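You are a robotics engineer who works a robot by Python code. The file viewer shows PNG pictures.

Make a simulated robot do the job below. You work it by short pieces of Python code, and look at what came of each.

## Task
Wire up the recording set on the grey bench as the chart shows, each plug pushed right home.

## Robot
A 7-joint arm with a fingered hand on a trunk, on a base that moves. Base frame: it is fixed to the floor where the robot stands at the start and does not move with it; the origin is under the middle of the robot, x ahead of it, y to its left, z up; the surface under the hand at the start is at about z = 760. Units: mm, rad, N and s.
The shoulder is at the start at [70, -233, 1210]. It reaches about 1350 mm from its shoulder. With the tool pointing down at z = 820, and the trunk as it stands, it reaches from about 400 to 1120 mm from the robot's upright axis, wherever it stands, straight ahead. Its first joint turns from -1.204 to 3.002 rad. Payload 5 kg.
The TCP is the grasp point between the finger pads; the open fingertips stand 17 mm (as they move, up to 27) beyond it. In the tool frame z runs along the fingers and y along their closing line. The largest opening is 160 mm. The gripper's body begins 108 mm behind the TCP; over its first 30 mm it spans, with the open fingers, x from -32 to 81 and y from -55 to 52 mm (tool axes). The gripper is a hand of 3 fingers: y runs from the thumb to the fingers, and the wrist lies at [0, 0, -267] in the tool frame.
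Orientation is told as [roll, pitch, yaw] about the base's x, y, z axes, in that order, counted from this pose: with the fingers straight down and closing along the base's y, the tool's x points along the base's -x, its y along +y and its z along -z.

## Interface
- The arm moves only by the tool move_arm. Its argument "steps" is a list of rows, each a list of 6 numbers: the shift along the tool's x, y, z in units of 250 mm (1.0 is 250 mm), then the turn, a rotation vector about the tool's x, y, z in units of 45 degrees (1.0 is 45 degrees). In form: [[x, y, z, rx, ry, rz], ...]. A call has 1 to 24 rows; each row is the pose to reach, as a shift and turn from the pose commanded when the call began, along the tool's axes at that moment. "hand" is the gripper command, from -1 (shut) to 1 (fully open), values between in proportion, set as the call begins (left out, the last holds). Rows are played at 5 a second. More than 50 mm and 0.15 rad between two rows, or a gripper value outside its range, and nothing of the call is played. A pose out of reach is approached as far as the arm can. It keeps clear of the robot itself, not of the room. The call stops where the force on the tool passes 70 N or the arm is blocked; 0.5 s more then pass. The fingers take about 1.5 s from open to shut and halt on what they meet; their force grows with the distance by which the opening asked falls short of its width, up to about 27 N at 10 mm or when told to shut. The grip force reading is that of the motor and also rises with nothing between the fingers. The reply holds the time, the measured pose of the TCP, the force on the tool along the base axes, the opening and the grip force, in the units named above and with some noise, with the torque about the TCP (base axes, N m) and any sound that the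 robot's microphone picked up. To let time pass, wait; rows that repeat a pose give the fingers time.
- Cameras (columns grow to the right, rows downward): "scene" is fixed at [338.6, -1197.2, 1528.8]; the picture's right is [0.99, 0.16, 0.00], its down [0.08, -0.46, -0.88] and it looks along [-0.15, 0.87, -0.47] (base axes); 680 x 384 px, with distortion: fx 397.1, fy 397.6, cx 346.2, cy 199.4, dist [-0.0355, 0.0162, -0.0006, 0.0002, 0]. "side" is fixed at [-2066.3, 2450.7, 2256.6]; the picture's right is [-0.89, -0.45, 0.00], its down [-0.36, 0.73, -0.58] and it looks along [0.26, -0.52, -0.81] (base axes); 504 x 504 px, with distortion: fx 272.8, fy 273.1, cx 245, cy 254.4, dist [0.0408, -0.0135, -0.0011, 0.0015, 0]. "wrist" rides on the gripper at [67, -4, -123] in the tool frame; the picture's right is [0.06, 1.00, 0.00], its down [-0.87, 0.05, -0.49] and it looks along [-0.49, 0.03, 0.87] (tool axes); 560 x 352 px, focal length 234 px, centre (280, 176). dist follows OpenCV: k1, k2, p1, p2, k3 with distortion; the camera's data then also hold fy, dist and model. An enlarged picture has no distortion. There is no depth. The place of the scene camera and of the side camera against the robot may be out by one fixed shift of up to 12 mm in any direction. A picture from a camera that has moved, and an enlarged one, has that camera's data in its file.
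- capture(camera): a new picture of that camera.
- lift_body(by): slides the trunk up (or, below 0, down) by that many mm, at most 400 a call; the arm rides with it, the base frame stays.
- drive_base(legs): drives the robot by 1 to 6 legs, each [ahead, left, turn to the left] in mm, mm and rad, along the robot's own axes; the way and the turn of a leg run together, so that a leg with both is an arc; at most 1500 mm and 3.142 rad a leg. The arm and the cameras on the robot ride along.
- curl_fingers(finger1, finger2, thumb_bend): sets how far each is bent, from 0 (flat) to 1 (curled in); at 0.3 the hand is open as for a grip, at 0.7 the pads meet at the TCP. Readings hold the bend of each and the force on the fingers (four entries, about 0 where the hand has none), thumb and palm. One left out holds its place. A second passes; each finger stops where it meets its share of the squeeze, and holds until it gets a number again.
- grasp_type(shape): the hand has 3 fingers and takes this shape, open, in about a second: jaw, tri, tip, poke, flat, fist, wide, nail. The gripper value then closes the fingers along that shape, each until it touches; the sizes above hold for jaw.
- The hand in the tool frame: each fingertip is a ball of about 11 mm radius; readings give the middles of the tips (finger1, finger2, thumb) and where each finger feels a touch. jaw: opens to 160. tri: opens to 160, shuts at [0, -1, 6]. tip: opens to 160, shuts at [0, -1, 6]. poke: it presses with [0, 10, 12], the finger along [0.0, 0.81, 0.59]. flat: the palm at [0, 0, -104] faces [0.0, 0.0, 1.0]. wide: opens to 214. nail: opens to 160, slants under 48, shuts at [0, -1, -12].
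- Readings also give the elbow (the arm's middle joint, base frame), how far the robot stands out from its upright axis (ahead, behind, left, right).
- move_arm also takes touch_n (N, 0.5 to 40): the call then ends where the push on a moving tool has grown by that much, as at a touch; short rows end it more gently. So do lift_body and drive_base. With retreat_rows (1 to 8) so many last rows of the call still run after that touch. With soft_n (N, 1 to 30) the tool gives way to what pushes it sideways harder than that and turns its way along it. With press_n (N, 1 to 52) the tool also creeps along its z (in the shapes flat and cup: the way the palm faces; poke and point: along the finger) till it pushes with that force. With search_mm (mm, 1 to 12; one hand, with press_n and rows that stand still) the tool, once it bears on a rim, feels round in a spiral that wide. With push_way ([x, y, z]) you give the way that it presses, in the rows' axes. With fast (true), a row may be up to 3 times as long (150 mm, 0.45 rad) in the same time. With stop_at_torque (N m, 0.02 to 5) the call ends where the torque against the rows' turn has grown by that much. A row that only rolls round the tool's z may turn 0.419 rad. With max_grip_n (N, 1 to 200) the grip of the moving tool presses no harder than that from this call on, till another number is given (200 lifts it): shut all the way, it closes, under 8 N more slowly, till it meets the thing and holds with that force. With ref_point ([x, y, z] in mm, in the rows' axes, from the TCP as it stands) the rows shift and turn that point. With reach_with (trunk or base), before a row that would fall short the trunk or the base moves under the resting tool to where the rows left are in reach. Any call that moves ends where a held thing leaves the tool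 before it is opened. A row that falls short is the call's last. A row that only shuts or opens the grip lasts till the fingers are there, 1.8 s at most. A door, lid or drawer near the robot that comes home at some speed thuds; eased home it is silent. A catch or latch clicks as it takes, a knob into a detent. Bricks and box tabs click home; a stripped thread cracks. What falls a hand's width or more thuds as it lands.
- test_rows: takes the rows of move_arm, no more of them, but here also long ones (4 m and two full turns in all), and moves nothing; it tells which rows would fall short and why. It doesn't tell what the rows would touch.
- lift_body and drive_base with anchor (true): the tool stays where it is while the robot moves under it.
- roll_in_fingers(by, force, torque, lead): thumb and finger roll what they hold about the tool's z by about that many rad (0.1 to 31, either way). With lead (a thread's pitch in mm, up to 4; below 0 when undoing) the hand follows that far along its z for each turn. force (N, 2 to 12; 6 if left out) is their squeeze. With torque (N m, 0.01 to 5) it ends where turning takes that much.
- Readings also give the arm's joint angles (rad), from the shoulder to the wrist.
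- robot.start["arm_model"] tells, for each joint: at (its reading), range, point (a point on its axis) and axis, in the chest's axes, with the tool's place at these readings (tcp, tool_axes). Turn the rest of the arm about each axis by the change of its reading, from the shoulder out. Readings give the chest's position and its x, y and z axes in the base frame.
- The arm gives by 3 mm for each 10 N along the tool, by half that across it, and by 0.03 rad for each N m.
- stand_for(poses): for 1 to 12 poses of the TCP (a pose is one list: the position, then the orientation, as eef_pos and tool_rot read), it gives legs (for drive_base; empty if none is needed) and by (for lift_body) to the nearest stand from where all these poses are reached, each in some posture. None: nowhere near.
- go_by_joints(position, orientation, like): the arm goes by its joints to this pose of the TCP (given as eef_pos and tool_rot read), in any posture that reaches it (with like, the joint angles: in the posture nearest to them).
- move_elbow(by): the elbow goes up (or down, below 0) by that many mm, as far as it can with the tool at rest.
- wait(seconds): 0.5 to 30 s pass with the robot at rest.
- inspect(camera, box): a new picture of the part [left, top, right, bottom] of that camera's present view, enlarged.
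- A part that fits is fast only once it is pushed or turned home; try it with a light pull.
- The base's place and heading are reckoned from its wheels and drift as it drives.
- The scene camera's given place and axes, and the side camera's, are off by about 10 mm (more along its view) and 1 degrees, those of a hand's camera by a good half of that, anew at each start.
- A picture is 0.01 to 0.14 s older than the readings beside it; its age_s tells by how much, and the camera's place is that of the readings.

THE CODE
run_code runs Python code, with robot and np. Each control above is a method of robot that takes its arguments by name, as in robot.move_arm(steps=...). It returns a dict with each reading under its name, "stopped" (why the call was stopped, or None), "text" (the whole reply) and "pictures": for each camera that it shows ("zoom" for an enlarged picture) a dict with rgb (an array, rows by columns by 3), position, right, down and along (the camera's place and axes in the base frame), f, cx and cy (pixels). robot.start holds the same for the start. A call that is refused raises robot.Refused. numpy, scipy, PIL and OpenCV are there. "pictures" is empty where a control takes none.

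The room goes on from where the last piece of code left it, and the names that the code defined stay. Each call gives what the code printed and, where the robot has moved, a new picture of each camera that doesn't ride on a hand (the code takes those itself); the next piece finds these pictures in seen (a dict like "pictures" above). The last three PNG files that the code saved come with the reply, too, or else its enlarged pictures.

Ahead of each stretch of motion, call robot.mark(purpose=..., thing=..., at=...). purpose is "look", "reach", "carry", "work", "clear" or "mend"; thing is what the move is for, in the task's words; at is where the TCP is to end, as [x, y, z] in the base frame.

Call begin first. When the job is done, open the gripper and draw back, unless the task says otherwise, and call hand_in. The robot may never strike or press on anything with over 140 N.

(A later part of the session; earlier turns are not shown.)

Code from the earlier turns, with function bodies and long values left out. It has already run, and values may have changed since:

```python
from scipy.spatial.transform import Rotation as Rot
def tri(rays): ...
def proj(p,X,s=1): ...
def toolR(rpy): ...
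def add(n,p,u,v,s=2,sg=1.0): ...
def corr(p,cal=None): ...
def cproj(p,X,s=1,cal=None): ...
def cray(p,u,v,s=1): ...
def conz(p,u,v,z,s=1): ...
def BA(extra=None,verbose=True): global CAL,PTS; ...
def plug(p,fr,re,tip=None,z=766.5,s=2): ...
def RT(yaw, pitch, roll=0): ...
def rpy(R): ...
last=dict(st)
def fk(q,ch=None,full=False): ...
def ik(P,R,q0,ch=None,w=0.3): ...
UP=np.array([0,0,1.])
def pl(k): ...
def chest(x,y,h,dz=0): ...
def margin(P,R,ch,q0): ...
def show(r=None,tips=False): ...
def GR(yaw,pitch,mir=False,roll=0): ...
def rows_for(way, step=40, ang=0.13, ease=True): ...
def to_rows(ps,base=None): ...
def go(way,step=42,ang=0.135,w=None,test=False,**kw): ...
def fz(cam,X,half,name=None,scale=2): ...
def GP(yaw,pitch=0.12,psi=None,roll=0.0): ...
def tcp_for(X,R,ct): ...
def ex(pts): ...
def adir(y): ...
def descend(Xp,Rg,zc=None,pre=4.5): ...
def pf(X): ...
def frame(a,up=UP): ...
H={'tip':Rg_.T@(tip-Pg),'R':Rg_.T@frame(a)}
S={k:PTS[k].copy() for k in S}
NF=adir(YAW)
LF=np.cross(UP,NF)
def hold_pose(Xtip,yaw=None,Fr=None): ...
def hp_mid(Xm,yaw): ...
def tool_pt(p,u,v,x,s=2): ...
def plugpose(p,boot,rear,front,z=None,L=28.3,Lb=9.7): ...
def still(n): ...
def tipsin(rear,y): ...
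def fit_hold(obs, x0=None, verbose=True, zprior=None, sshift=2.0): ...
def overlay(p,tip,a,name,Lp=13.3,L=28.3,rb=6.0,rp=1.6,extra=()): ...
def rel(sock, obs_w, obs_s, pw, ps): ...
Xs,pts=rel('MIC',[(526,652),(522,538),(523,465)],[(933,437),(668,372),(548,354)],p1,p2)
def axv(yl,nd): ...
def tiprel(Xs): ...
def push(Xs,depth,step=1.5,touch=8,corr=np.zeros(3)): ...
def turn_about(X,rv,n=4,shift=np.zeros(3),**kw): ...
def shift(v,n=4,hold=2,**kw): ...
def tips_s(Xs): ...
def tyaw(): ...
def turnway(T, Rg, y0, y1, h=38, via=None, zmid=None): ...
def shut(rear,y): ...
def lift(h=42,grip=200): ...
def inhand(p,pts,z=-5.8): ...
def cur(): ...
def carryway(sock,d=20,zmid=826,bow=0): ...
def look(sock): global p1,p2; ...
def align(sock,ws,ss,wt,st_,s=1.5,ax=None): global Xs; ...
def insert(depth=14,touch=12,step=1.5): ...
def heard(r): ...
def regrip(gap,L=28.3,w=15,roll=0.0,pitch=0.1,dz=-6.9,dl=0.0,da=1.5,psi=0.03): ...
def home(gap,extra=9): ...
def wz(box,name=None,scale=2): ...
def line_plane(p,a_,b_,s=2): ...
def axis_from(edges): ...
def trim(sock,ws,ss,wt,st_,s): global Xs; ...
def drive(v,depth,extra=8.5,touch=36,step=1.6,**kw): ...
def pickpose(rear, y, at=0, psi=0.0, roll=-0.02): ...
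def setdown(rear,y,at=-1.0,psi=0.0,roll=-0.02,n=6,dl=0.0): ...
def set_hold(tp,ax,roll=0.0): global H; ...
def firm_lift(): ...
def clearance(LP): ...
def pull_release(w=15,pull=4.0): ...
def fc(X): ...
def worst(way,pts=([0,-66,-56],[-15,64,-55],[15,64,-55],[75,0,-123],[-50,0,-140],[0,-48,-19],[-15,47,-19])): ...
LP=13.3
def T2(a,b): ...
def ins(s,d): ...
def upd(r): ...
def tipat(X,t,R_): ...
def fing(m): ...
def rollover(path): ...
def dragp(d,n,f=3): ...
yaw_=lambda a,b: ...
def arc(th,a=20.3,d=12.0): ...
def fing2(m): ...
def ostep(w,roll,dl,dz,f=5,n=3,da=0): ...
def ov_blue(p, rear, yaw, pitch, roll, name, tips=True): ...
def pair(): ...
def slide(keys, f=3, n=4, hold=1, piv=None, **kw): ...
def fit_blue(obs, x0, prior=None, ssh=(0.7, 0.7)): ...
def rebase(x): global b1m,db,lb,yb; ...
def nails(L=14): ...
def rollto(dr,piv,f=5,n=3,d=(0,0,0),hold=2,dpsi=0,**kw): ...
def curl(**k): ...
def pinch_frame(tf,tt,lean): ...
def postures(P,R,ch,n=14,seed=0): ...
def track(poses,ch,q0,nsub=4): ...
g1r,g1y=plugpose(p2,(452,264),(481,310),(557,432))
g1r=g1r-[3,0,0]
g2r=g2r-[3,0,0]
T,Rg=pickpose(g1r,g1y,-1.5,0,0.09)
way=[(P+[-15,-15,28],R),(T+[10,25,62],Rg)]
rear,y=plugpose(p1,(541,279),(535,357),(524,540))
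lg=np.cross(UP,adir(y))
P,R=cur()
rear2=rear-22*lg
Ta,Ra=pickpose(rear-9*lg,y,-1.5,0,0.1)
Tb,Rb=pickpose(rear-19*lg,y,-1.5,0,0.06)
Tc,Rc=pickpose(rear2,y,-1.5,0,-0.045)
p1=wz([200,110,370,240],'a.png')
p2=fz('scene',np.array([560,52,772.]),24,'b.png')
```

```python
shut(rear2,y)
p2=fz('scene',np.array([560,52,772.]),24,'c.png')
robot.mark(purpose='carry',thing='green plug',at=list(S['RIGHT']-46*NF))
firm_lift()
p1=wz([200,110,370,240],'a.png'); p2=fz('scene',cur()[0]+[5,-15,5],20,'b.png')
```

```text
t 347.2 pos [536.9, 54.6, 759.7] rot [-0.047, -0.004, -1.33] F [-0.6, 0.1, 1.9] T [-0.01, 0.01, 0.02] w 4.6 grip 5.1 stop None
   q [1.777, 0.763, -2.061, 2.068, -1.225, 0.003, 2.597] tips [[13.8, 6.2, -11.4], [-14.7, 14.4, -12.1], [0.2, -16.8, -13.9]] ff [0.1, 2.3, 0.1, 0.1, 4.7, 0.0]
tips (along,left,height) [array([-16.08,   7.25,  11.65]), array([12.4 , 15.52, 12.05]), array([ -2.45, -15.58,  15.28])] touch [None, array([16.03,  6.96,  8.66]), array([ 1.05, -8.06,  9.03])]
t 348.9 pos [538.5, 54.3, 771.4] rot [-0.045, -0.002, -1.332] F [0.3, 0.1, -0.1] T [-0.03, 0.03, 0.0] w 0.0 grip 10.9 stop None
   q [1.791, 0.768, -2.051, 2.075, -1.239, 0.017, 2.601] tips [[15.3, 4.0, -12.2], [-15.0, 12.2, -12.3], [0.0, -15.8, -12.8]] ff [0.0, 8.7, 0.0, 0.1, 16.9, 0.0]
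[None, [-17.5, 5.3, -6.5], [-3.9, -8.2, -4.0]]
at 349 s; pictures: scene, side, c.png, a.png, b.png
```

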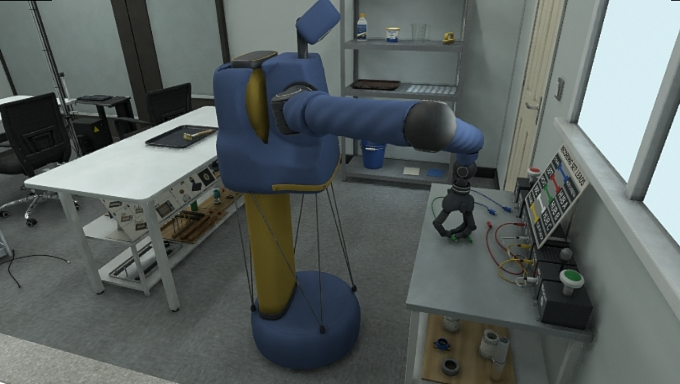

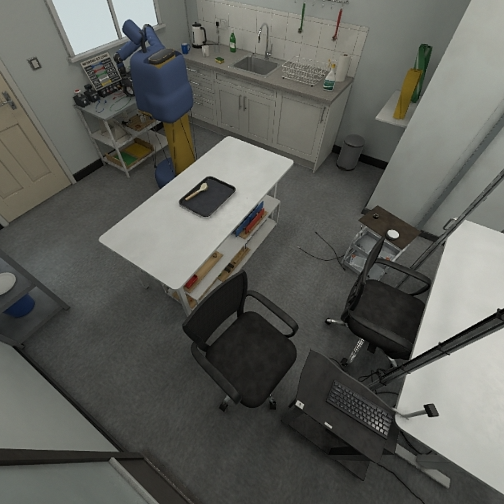

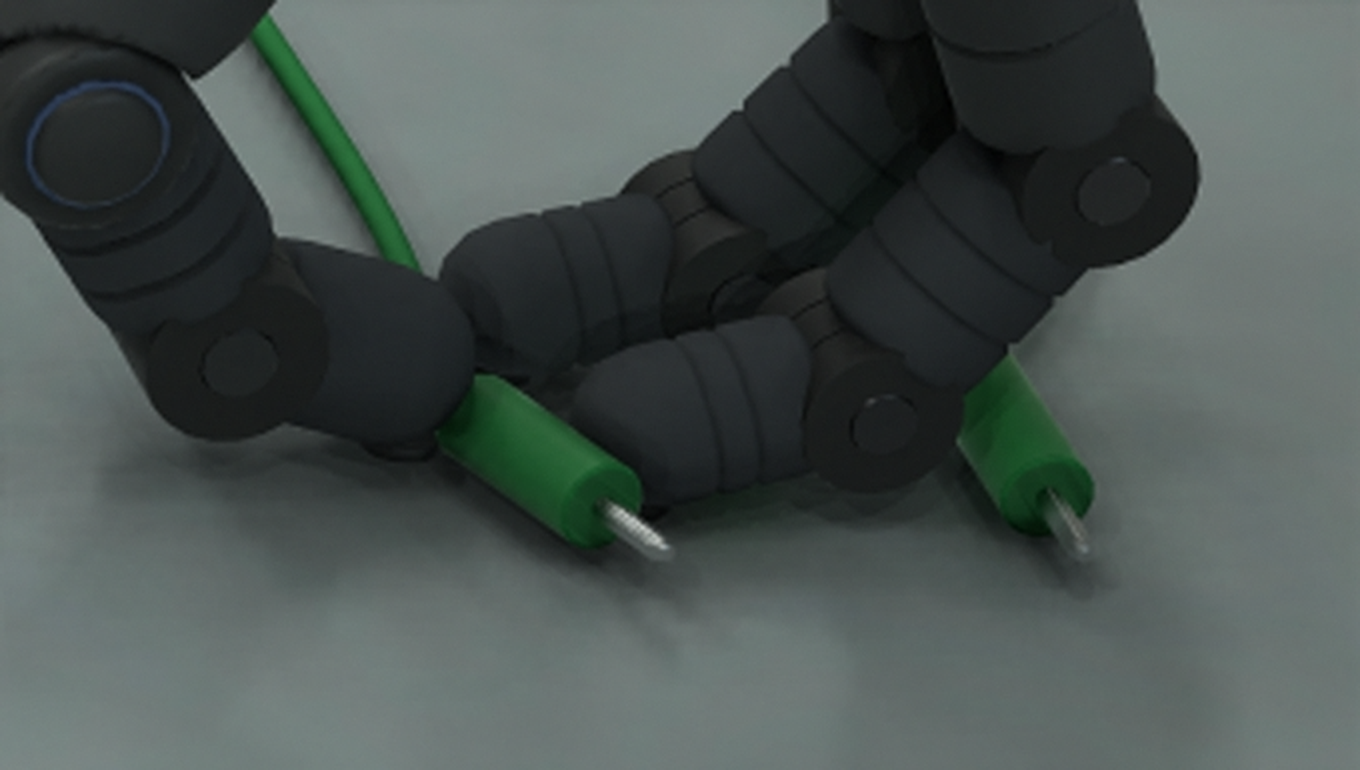

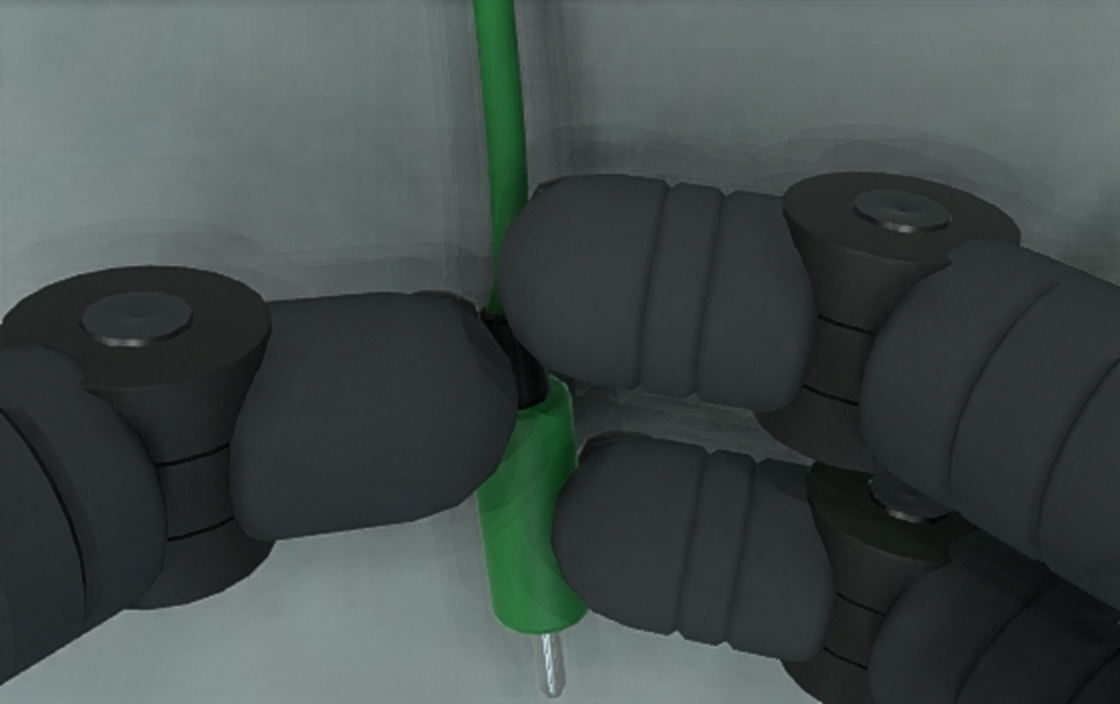

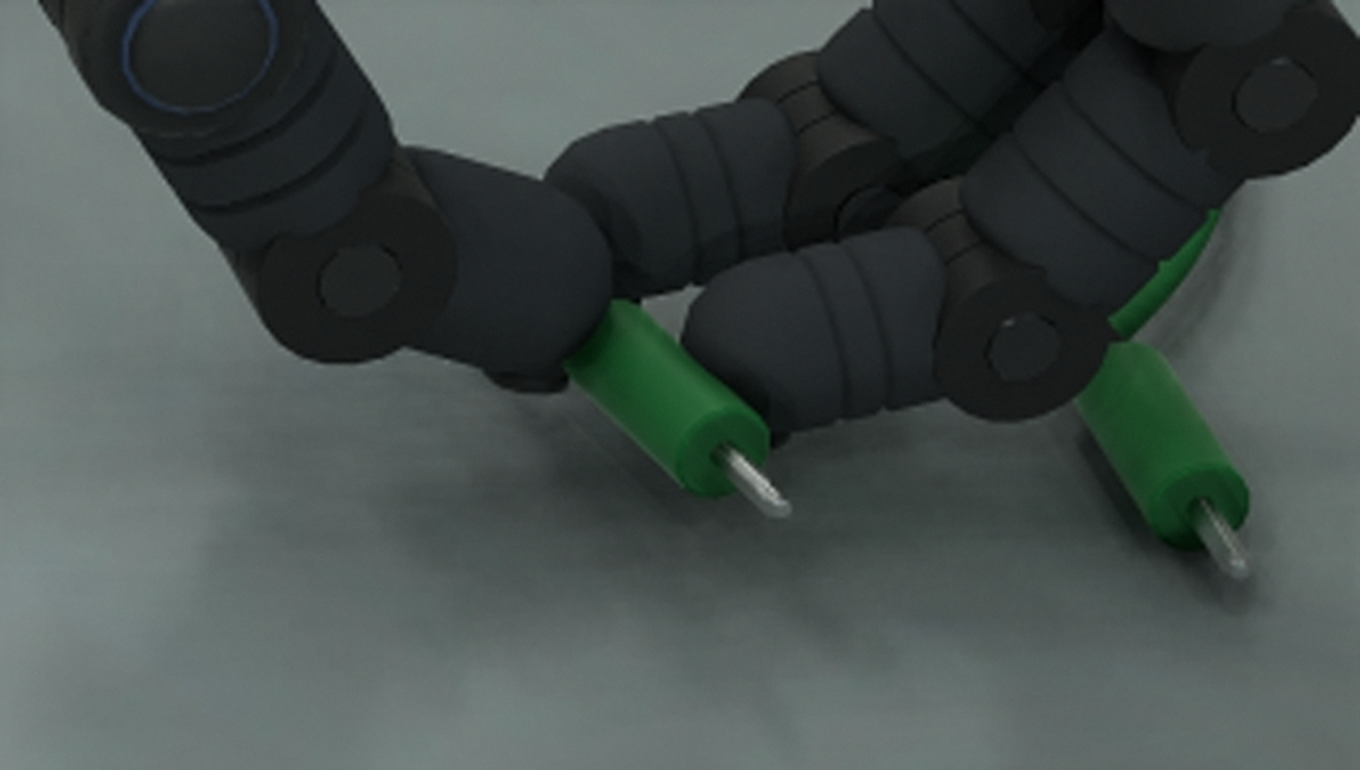

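```python
tp,ax=fit_hold([(p1,553,686,1.5),(p1,541,606,LP),(p1,524,404,LP+28.3),(p1,499,324,LP+38),(p2,779,508,1.5),(p2,723,452,LP)],zprior=(LP+25,-2,2.5))
P,R=cur(); overlay(p1,P+R@tp,R@ax,'a.png'); overlay(p2,P+R@tp,R@ax,'b.png')
print('rear in hand',tp-(LP+28.3)*ax); print(last['text'])
```

```text
tip [-45.04   4.02  -6.91] yaw(left) 10.0  nose-down -1.5 scene shift [-1.05 -1.36] res [ 0.05 -0.87  0.82  1.04 -3.02 -0.21  2.06 -0.08 -0.82 -0.76  0.9   0.85 -0.53 -0.68 -1.55]
rear in hand [-4.08 -3.17 -5.8 ]
t: 348.9
eef_pos: [538.5, 54.3, 771.4]
tool_rot: [-0.045, -0.002, -1.332]
wrist_force: [0.3, 0.1, -0.1]
ft_torque: [-0.03, 0.03, 0.0]
width: 0.0
gripper_force: 10.9
shape: nail
bend: [0.76, 0.74, 0.6]
finger forces: [0.0, 8.7, 0.0, 0.1, 16.9, 0.0]
fingertips: [[15.3, 4.0, -12.2], [-15.0, 12.2, -12.3], [0.0, -15.8, -12.8]]
touch: [-, [-17.5, 5.3, -6.5], [-3.9, -8.2, -4.0]]
joint angles: [1.791, 0.768, -2.051, 2.075, -1.239, 0.017, 2.601]
elbow: [393.8, -304.2, 1288.1]
joints allow a turn about the tool's z of: [0.349, -5.585]
trunk travel left (down, up): [-599.0, 341.0]
robot x, y, heading: [-95.7, 291.1, 0.001]
stands out: [718.0, 280.0, 280.0, 699.0]
chest position: [-92.7, 288.7, 1209.2]
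chest axes: [[1.0, 0.0017, -0.0043], [-0.0017, 1.0, 0.0042], [0.0043, -0.0041, 1.0]]
at 349 s; pictures: a.png, b.png
```

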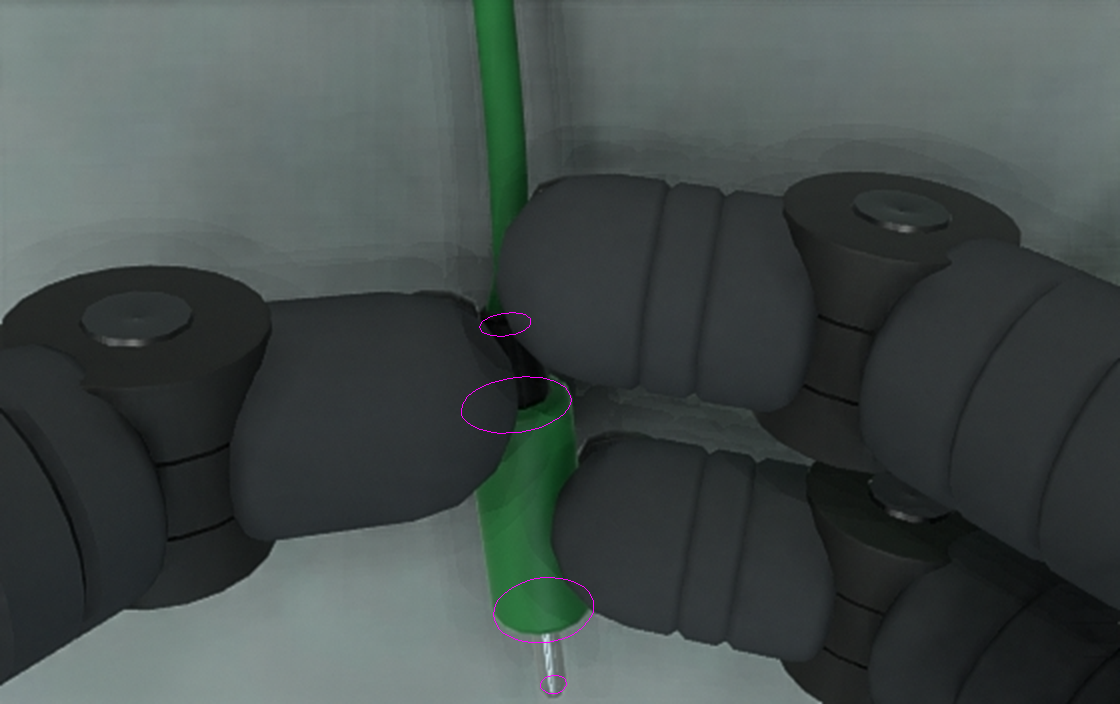

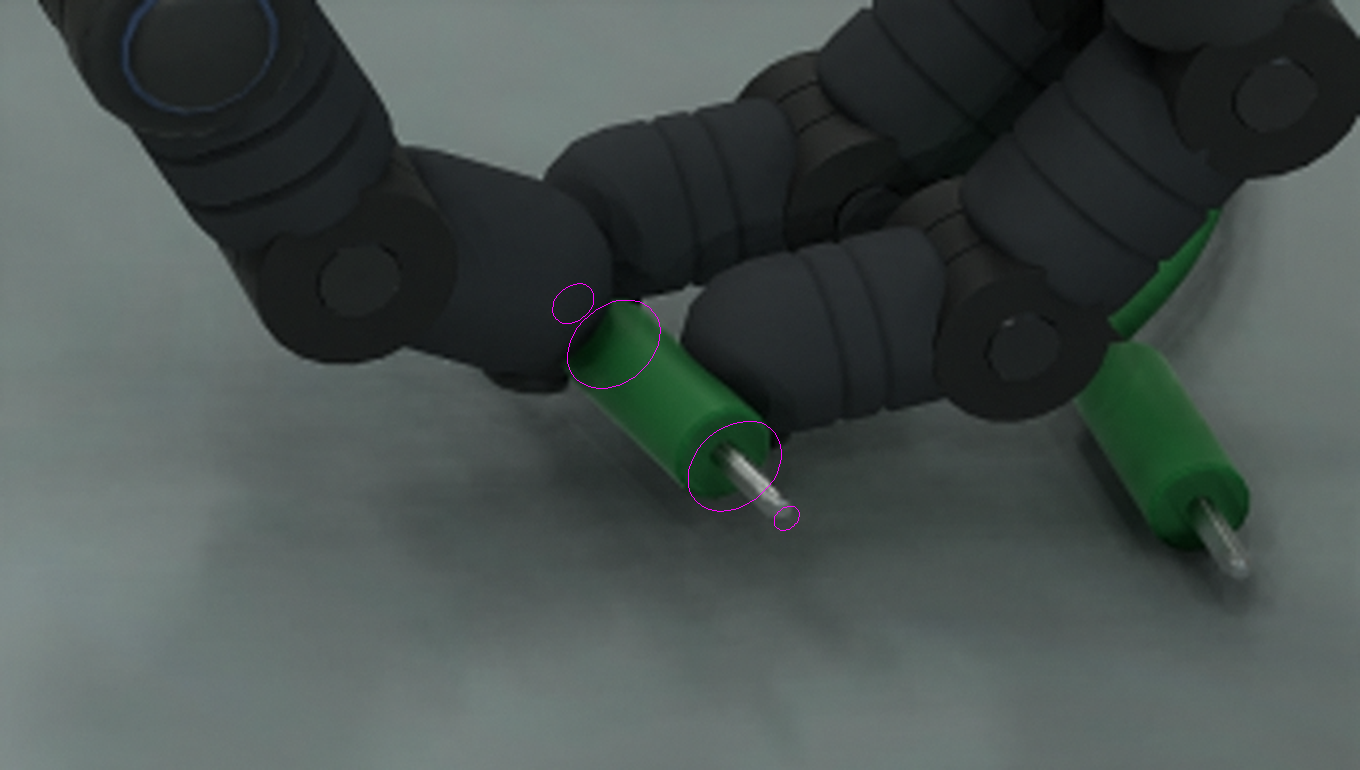

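```python
set_hold(tp,ax,0.12); P,R=cur()
way=[(P+[0,0,26],R)]+carryway('RIGHT',d=16,bow=25)
worst(way); go(way,test=True)
go(way); look('RIGHT')
```

```text
least gap (centre) 33.9 [-15, 64, -55] [ 718.4  -229.3   858.06]
11 every row is in reach
fingertips at the last pose, as now bent (base frame): [[672.0, -275.0, 811.0], [703.0, -277.0, 810.0], [680.0, -298.0, 809.0]]
t 352.5 pos [686.3, -281.2, 797.5] rot [0.113, 0.044, -0.301] F [0.2, 0.8, -0.5] T [-0.03, -0.01, 0.0] w 0.0 grip 11.3 stop None
   q [1.89, 1.03, -2.189, 1.478, -1.199, 0.3, 0.747] tips [[15.5, 4.1, -10.8], [-14.3, 11.6, -11.1], [0.2, -15.0, -11.5]] ff [0.0, 6.9, 0.0, 0.1, 15.1, 0.1]
at 352 s; pictures: scene, side, a.png, b.png
```

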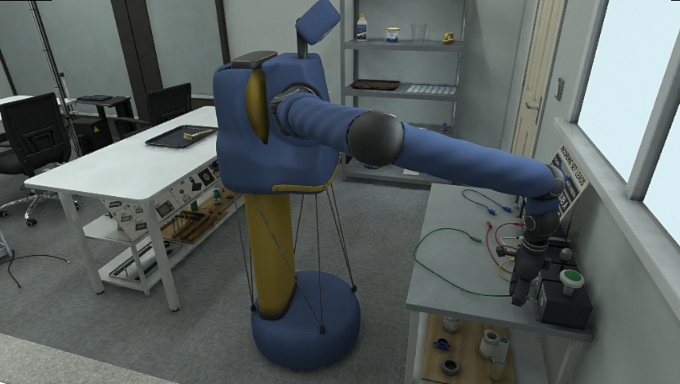

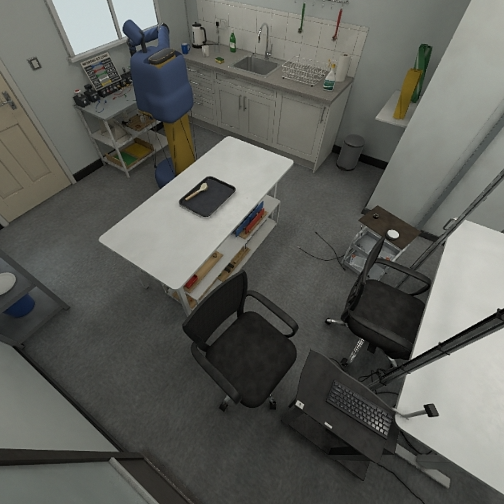

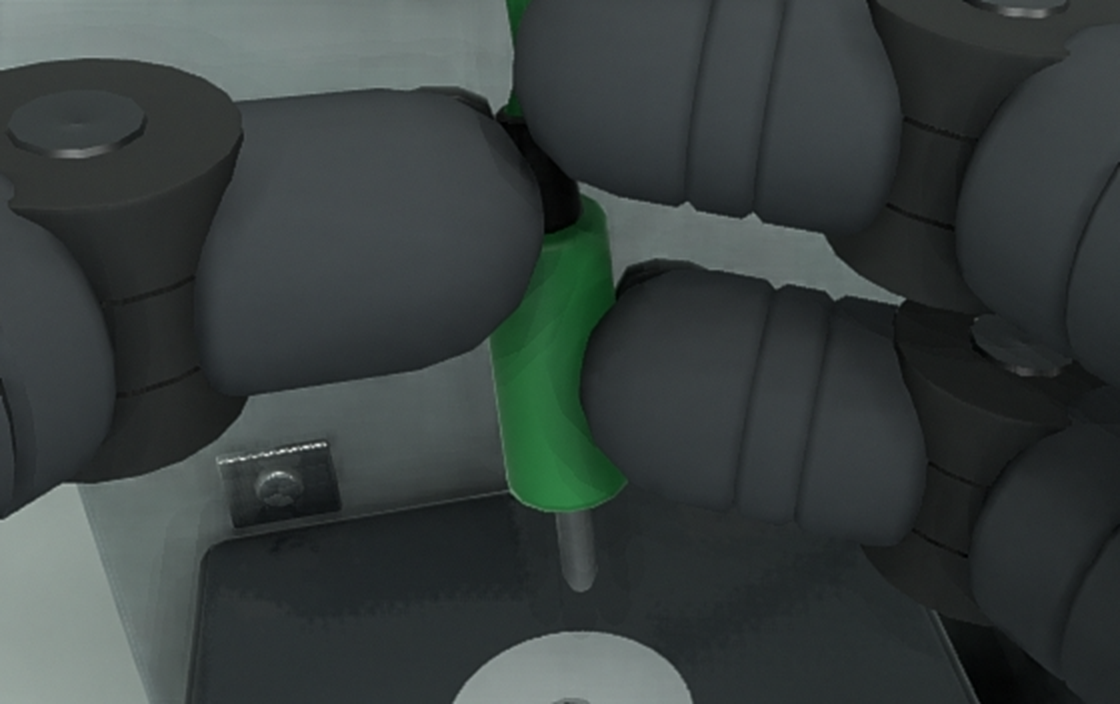

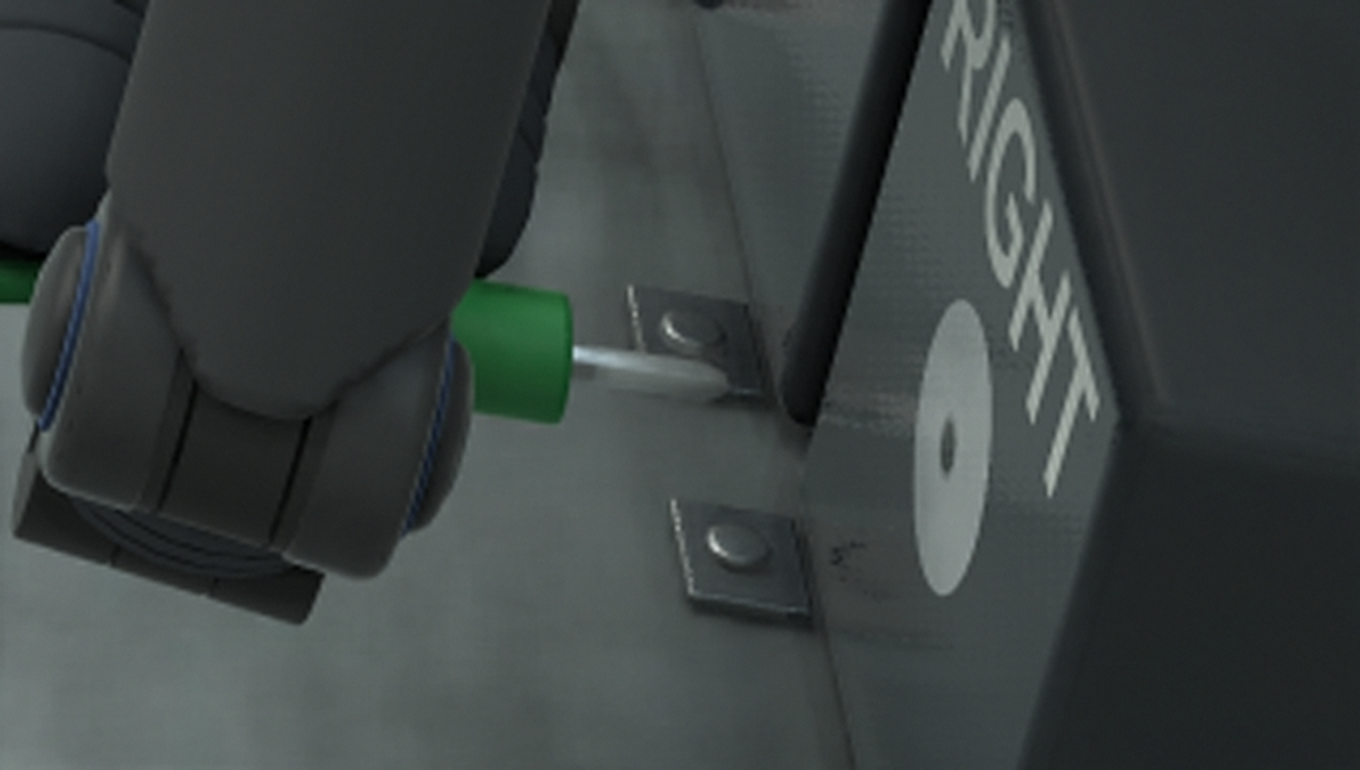

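```python
p1=wz([215,170,345,275],'a.png')
```

```text
at 352 s; pictures: a.png
```

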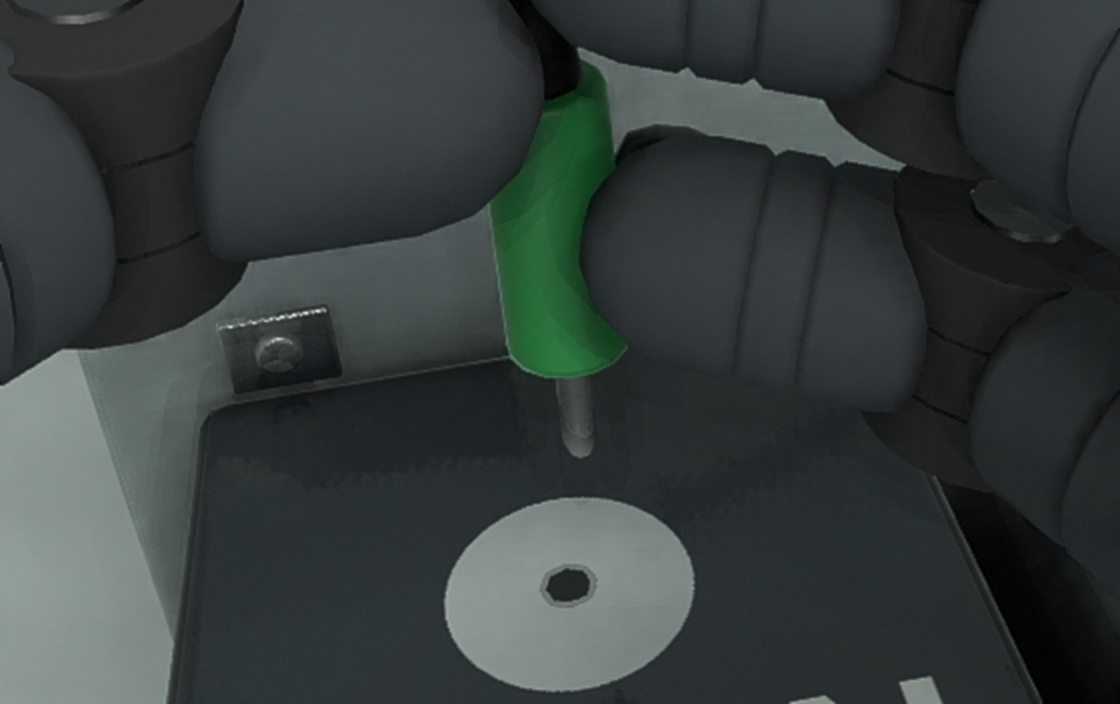

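```python
ax=axis_from([(p1,(491,208),(509,352)),(p1,(605,90),(630,345)),(p2,(478,280),(568,293)),(p2,(478,412),(557,422)),(p2,(572,362),(713,381))])
align('RIGHT',(568,586),(948,447),(579,445),(713,381),1.5,ax); clearance(LP)
def look(sock):
    global p1,p2
    p1=wz([215,160,345,265],'a.png'); p2=fz('scene',S[sock]-20*NF,18,'b.png')
go([hold_pose(Xs-9*NF),hold_pose(Xs-3*NF)],step=6); look('RIGHT')
```

```text
axis left/up deg [-1.43  3.77]
in hand yaw 9.1 nose-down -5.3
socket [ 744.24 -292.76  803.21] off map [-0.15 -1.62  1.08] [0.33 0.33]
  rel [-19.13   3.15   0.46] [0.03 0.03]
tip in hand [-45.04   4.02  -6.91] -> [-43.55   3.26  -8.63]
at home [array([-8.37, 37.13, 16.47]), array([-2.5 , 49.71, 52.34]), array([-35.38, -36.77,  10.08]), array([-44.42,   9.24,   8.68]), array([-13.91,  12.19,   6.5 ]), array([-32.34, -11.84,   5.72])]
t 354.0 pos [698.5, -287.0, 800.5] rot [0.102, 0.112, -0.276] F [-0.3, -0.4, -1.0] T [0.01, 0.03, 0.04] w 0.0 grip 11.1 stop None
   q [1.874, 0.962, -2.204, 1.363, -1.255, 0.387, 0.665] tips [[15.5, 4.1, -10.8], [-14.3, 11.6, -11.1], [0.2, -15.0, -11.5]] ff [0.0, 6.7, 0.0, 0.1, 14.9, 0.0]
at 354 s; pictures: scene, side, a.png, b.png
```

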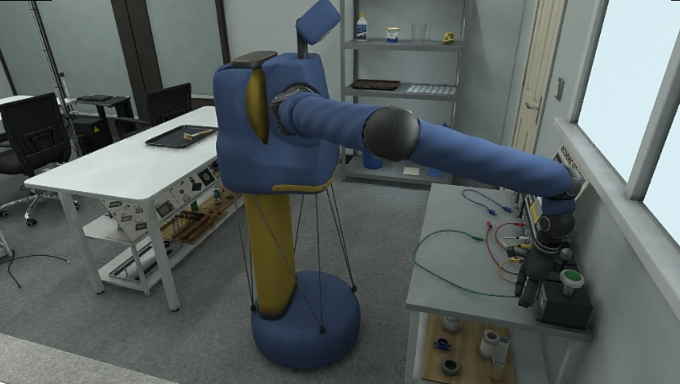

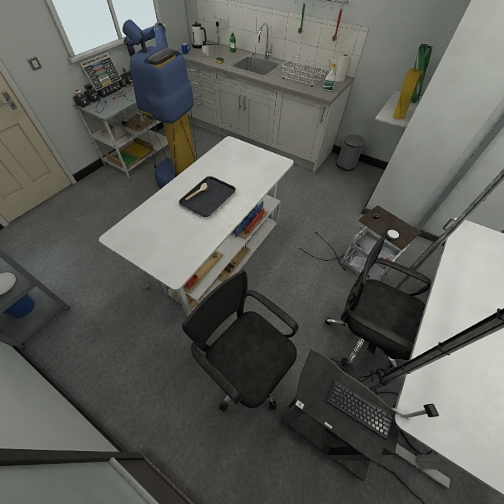

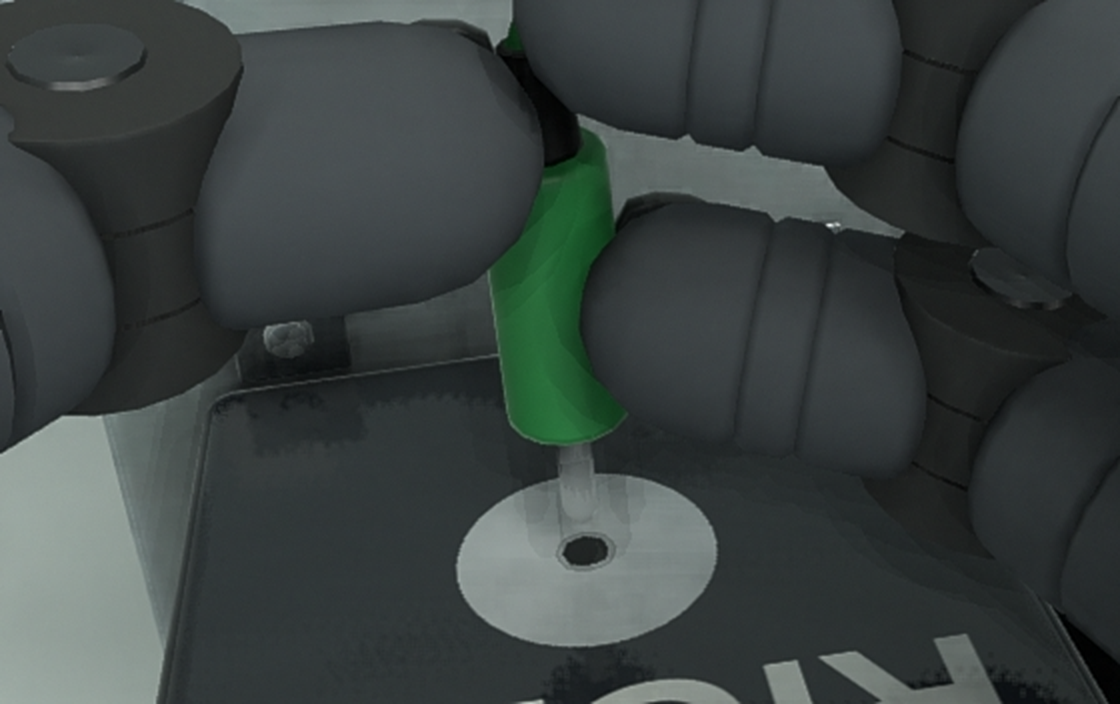

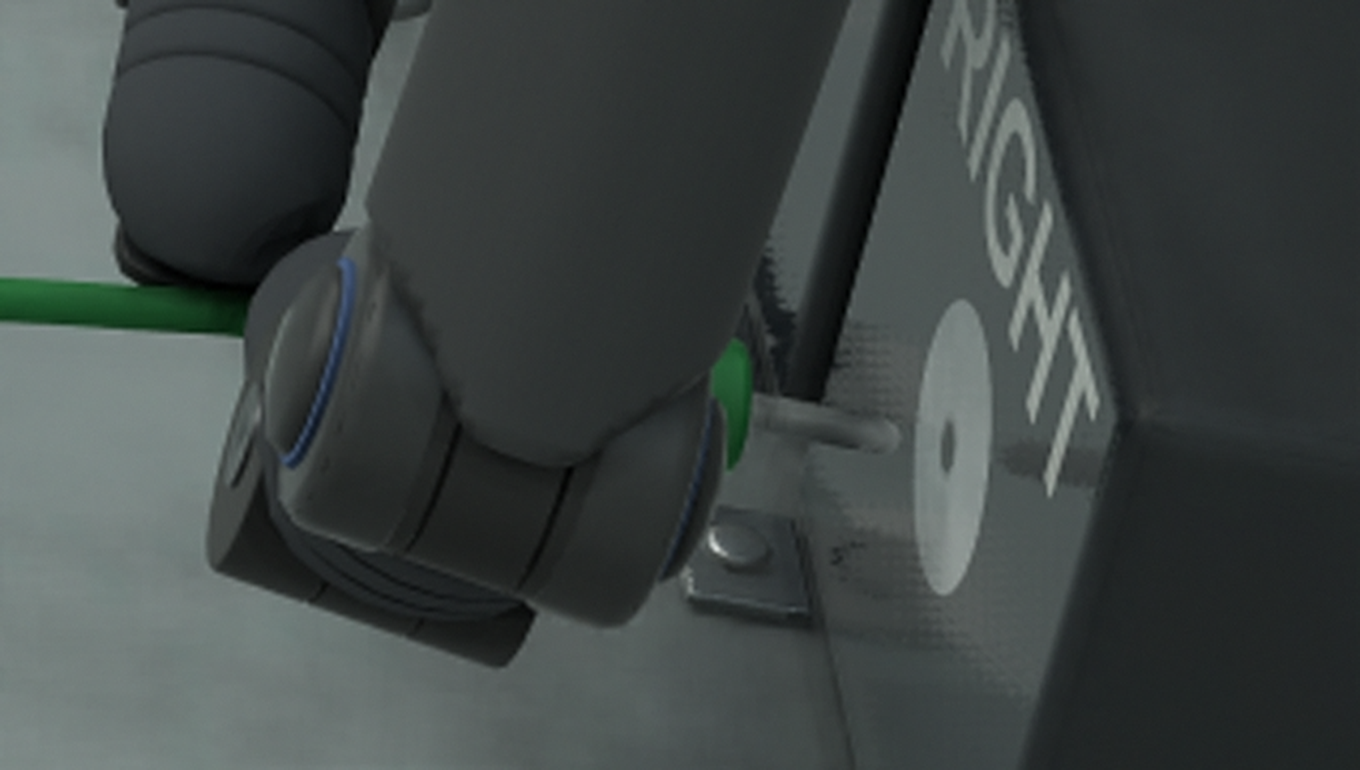

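```python
v=trim('RIGHT',(586,551),(948,447),(579,508),(886,436),1.5); print(v)
def drive2(v,depth,dp,dy,d0=4.5,d1=9.5,extra=7.5,touch=36,step=1.6,back=35,**kw):
    P,R=cur(); c=-v[1]*LF-v[2]*UP; L=depth+extra-v[0]; n=int(np.ceil(L/step)); piv=H['tip']-back*H['R'][:,0]; X0=P+R@piv+c
    ps=[tipat(X0+0.3*NF,piv,R)]
    for i in range(1,n+1):
        s=np.clip((v[0]+L*i/n-d0)/(d1-d0),0,1); ps.append(tipat(X0+NF*L*i/n,piv,Rot.from_rotvec(-LF*dp*s+UP*dy*s).as_matrix()@R))
    r=upd(robot.move_arm(steps=to_rows(ps+[ps[-1]]),touch_n=touch,**kw)); show(); tiprel(Xs); tips_s(Xs); print(heard(r)); return r
robot.mark(purpose='work',thing='green plug into RIGHT',at=list(cur()[0]+18*NF))
r=drive2(v,LP,0.14,0.05,hand=-1,max_grip_n=200); look('RIGHT')
```

```text
socket [ 744.25 -292.59  802.91] off map [-0.16 -1.45  0.78] [0.18 0.18]
  rel [-5.28 -0.2   0.09] [0.14 0.14]
[-3.78 -0.2   0.09]
t 357.8 pos [717.5, -289.8, 797.7] rot [0.121, -0.022, -0.224] F [-18.9, 6.2, -0.3] T [0.03, -0.07, 0.03] w 0.0 grip 27.2 stop None
   q [1.855, 1.018, -2.143, 1.421, -1.175, 0.274, 0.635] tips [[15.5, 4.1, -10.8], [-14.8, 11.2, -10.0], [-0.3, -13.9, -12.0]] ff [0.2, 15.9, 0.1, 0.1, 30.3, 0.0]
tip rel [14.38  1.19  3.76] axis left/up deg [2.99 7.58] F [-19.54   3.72  -0.3 ]
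tips [array([-44.91,   7.22,   5.5 ]), array([-14.08,  11.45,   6.24]), array([-30.88, -12.22,   4.89])] touch [None, array([-10.14,   4.6 ,  -1.19]), array([-27.75,  -4.35,  -2.34])] F [-19.54   3.72  -0.3 ]
['heard: snap']
at 358 s; pictures: scene, side, a.png, b.png
```

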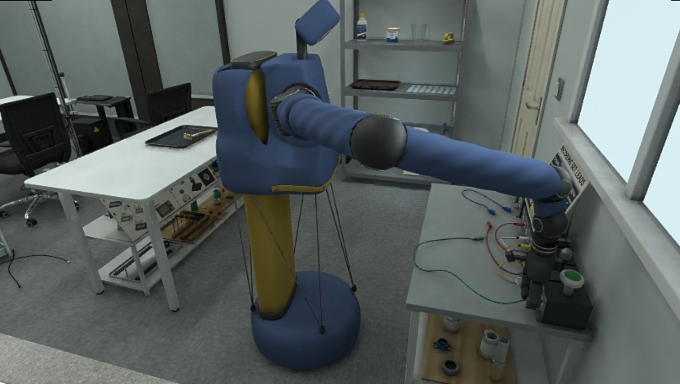

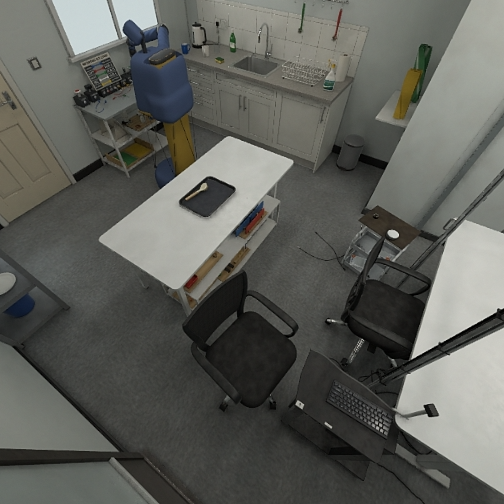

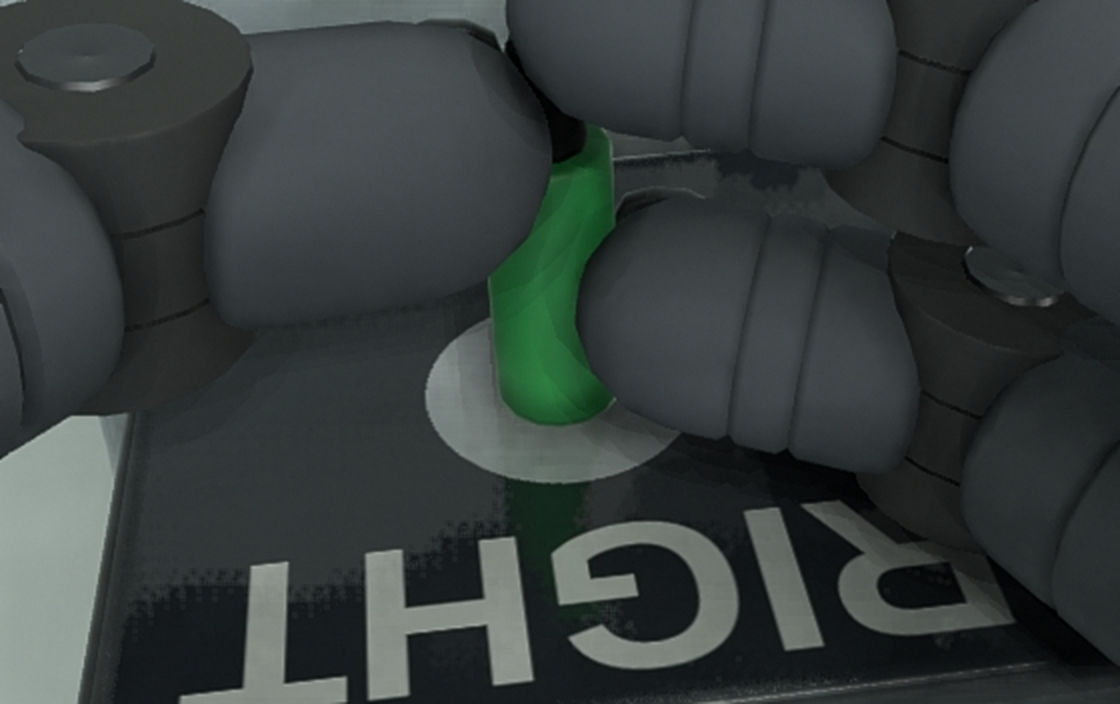

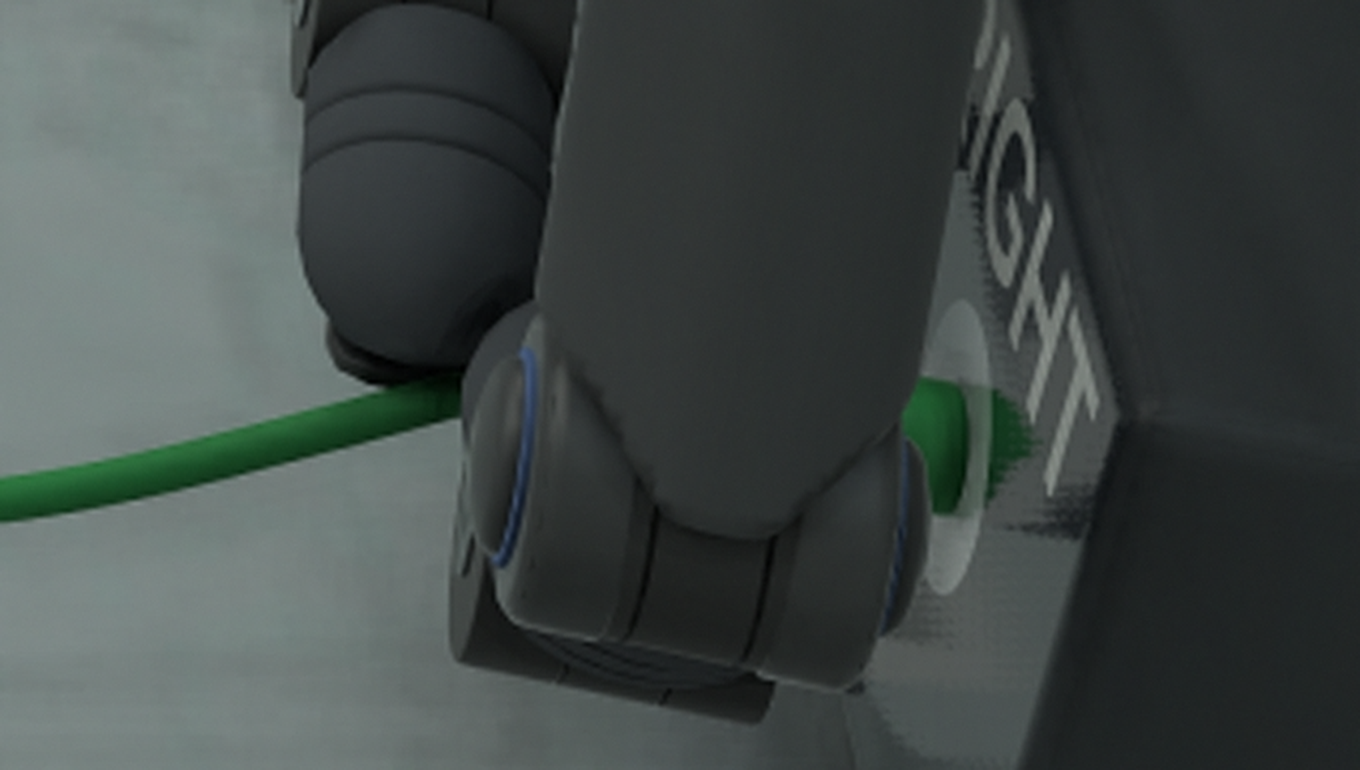

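```python
pull_release()
p2=fz('scene',np.array([620,65,765.]),26,'b.png'); p3=fz('scene',np.array([600,-80,770.]),115,'c.png')
```

```text
t 358.8 pos [717.1, -289.3, 797.9] rot [0.12, -0.027, -0.225] F [0.8, 1.1, -1.3] T [0.02, 0.07, 0.0] w 0.0 grip 20.3 stop None
   q [1.859, 1.025, -2.14, 1.433, -1.176, 0.265, 0.639] tips [[15.5, 4.1, -10.8], [-14.8, 11.2, -10.0], [0.3, -13.6, -11.3]] ff [0.0, 12.3, 0.0, 0.0, 28.4, 0.0]
[]
tips [array([-45.25,   7.34,   5.79]), array([-14.42,  11.54,   6.64]), array([-31.78, -11.67,   4.57])] touch [None, array([-10.1 ,   5.41,  -0.37]), array([-26.58,  -4.67,  -2.98])] F [ 0.65  1.19 -1.3 ]
t 360.5 pos [713.2, -291.7, 799.8] rot [0.12, -0.027, -0.226] F [0.8, -0.3, -1.0] T [-0.03, 0.03, -0.03] w 15.5 grip 0.1 stop None
   q [1.862, 1.03, -2.14, 1.438, -1.18, 0.264, 0.639] tips [[14.8, 18.6, -12.8], [-14.9, 17.8, -12.0], [-0.8, -20.0, -12.9]] ff [0.0, 0.0, 0.1, 0.0, 0.0, 0.0]
at 360 s; pictures: scene, side, b.png, c.png
```

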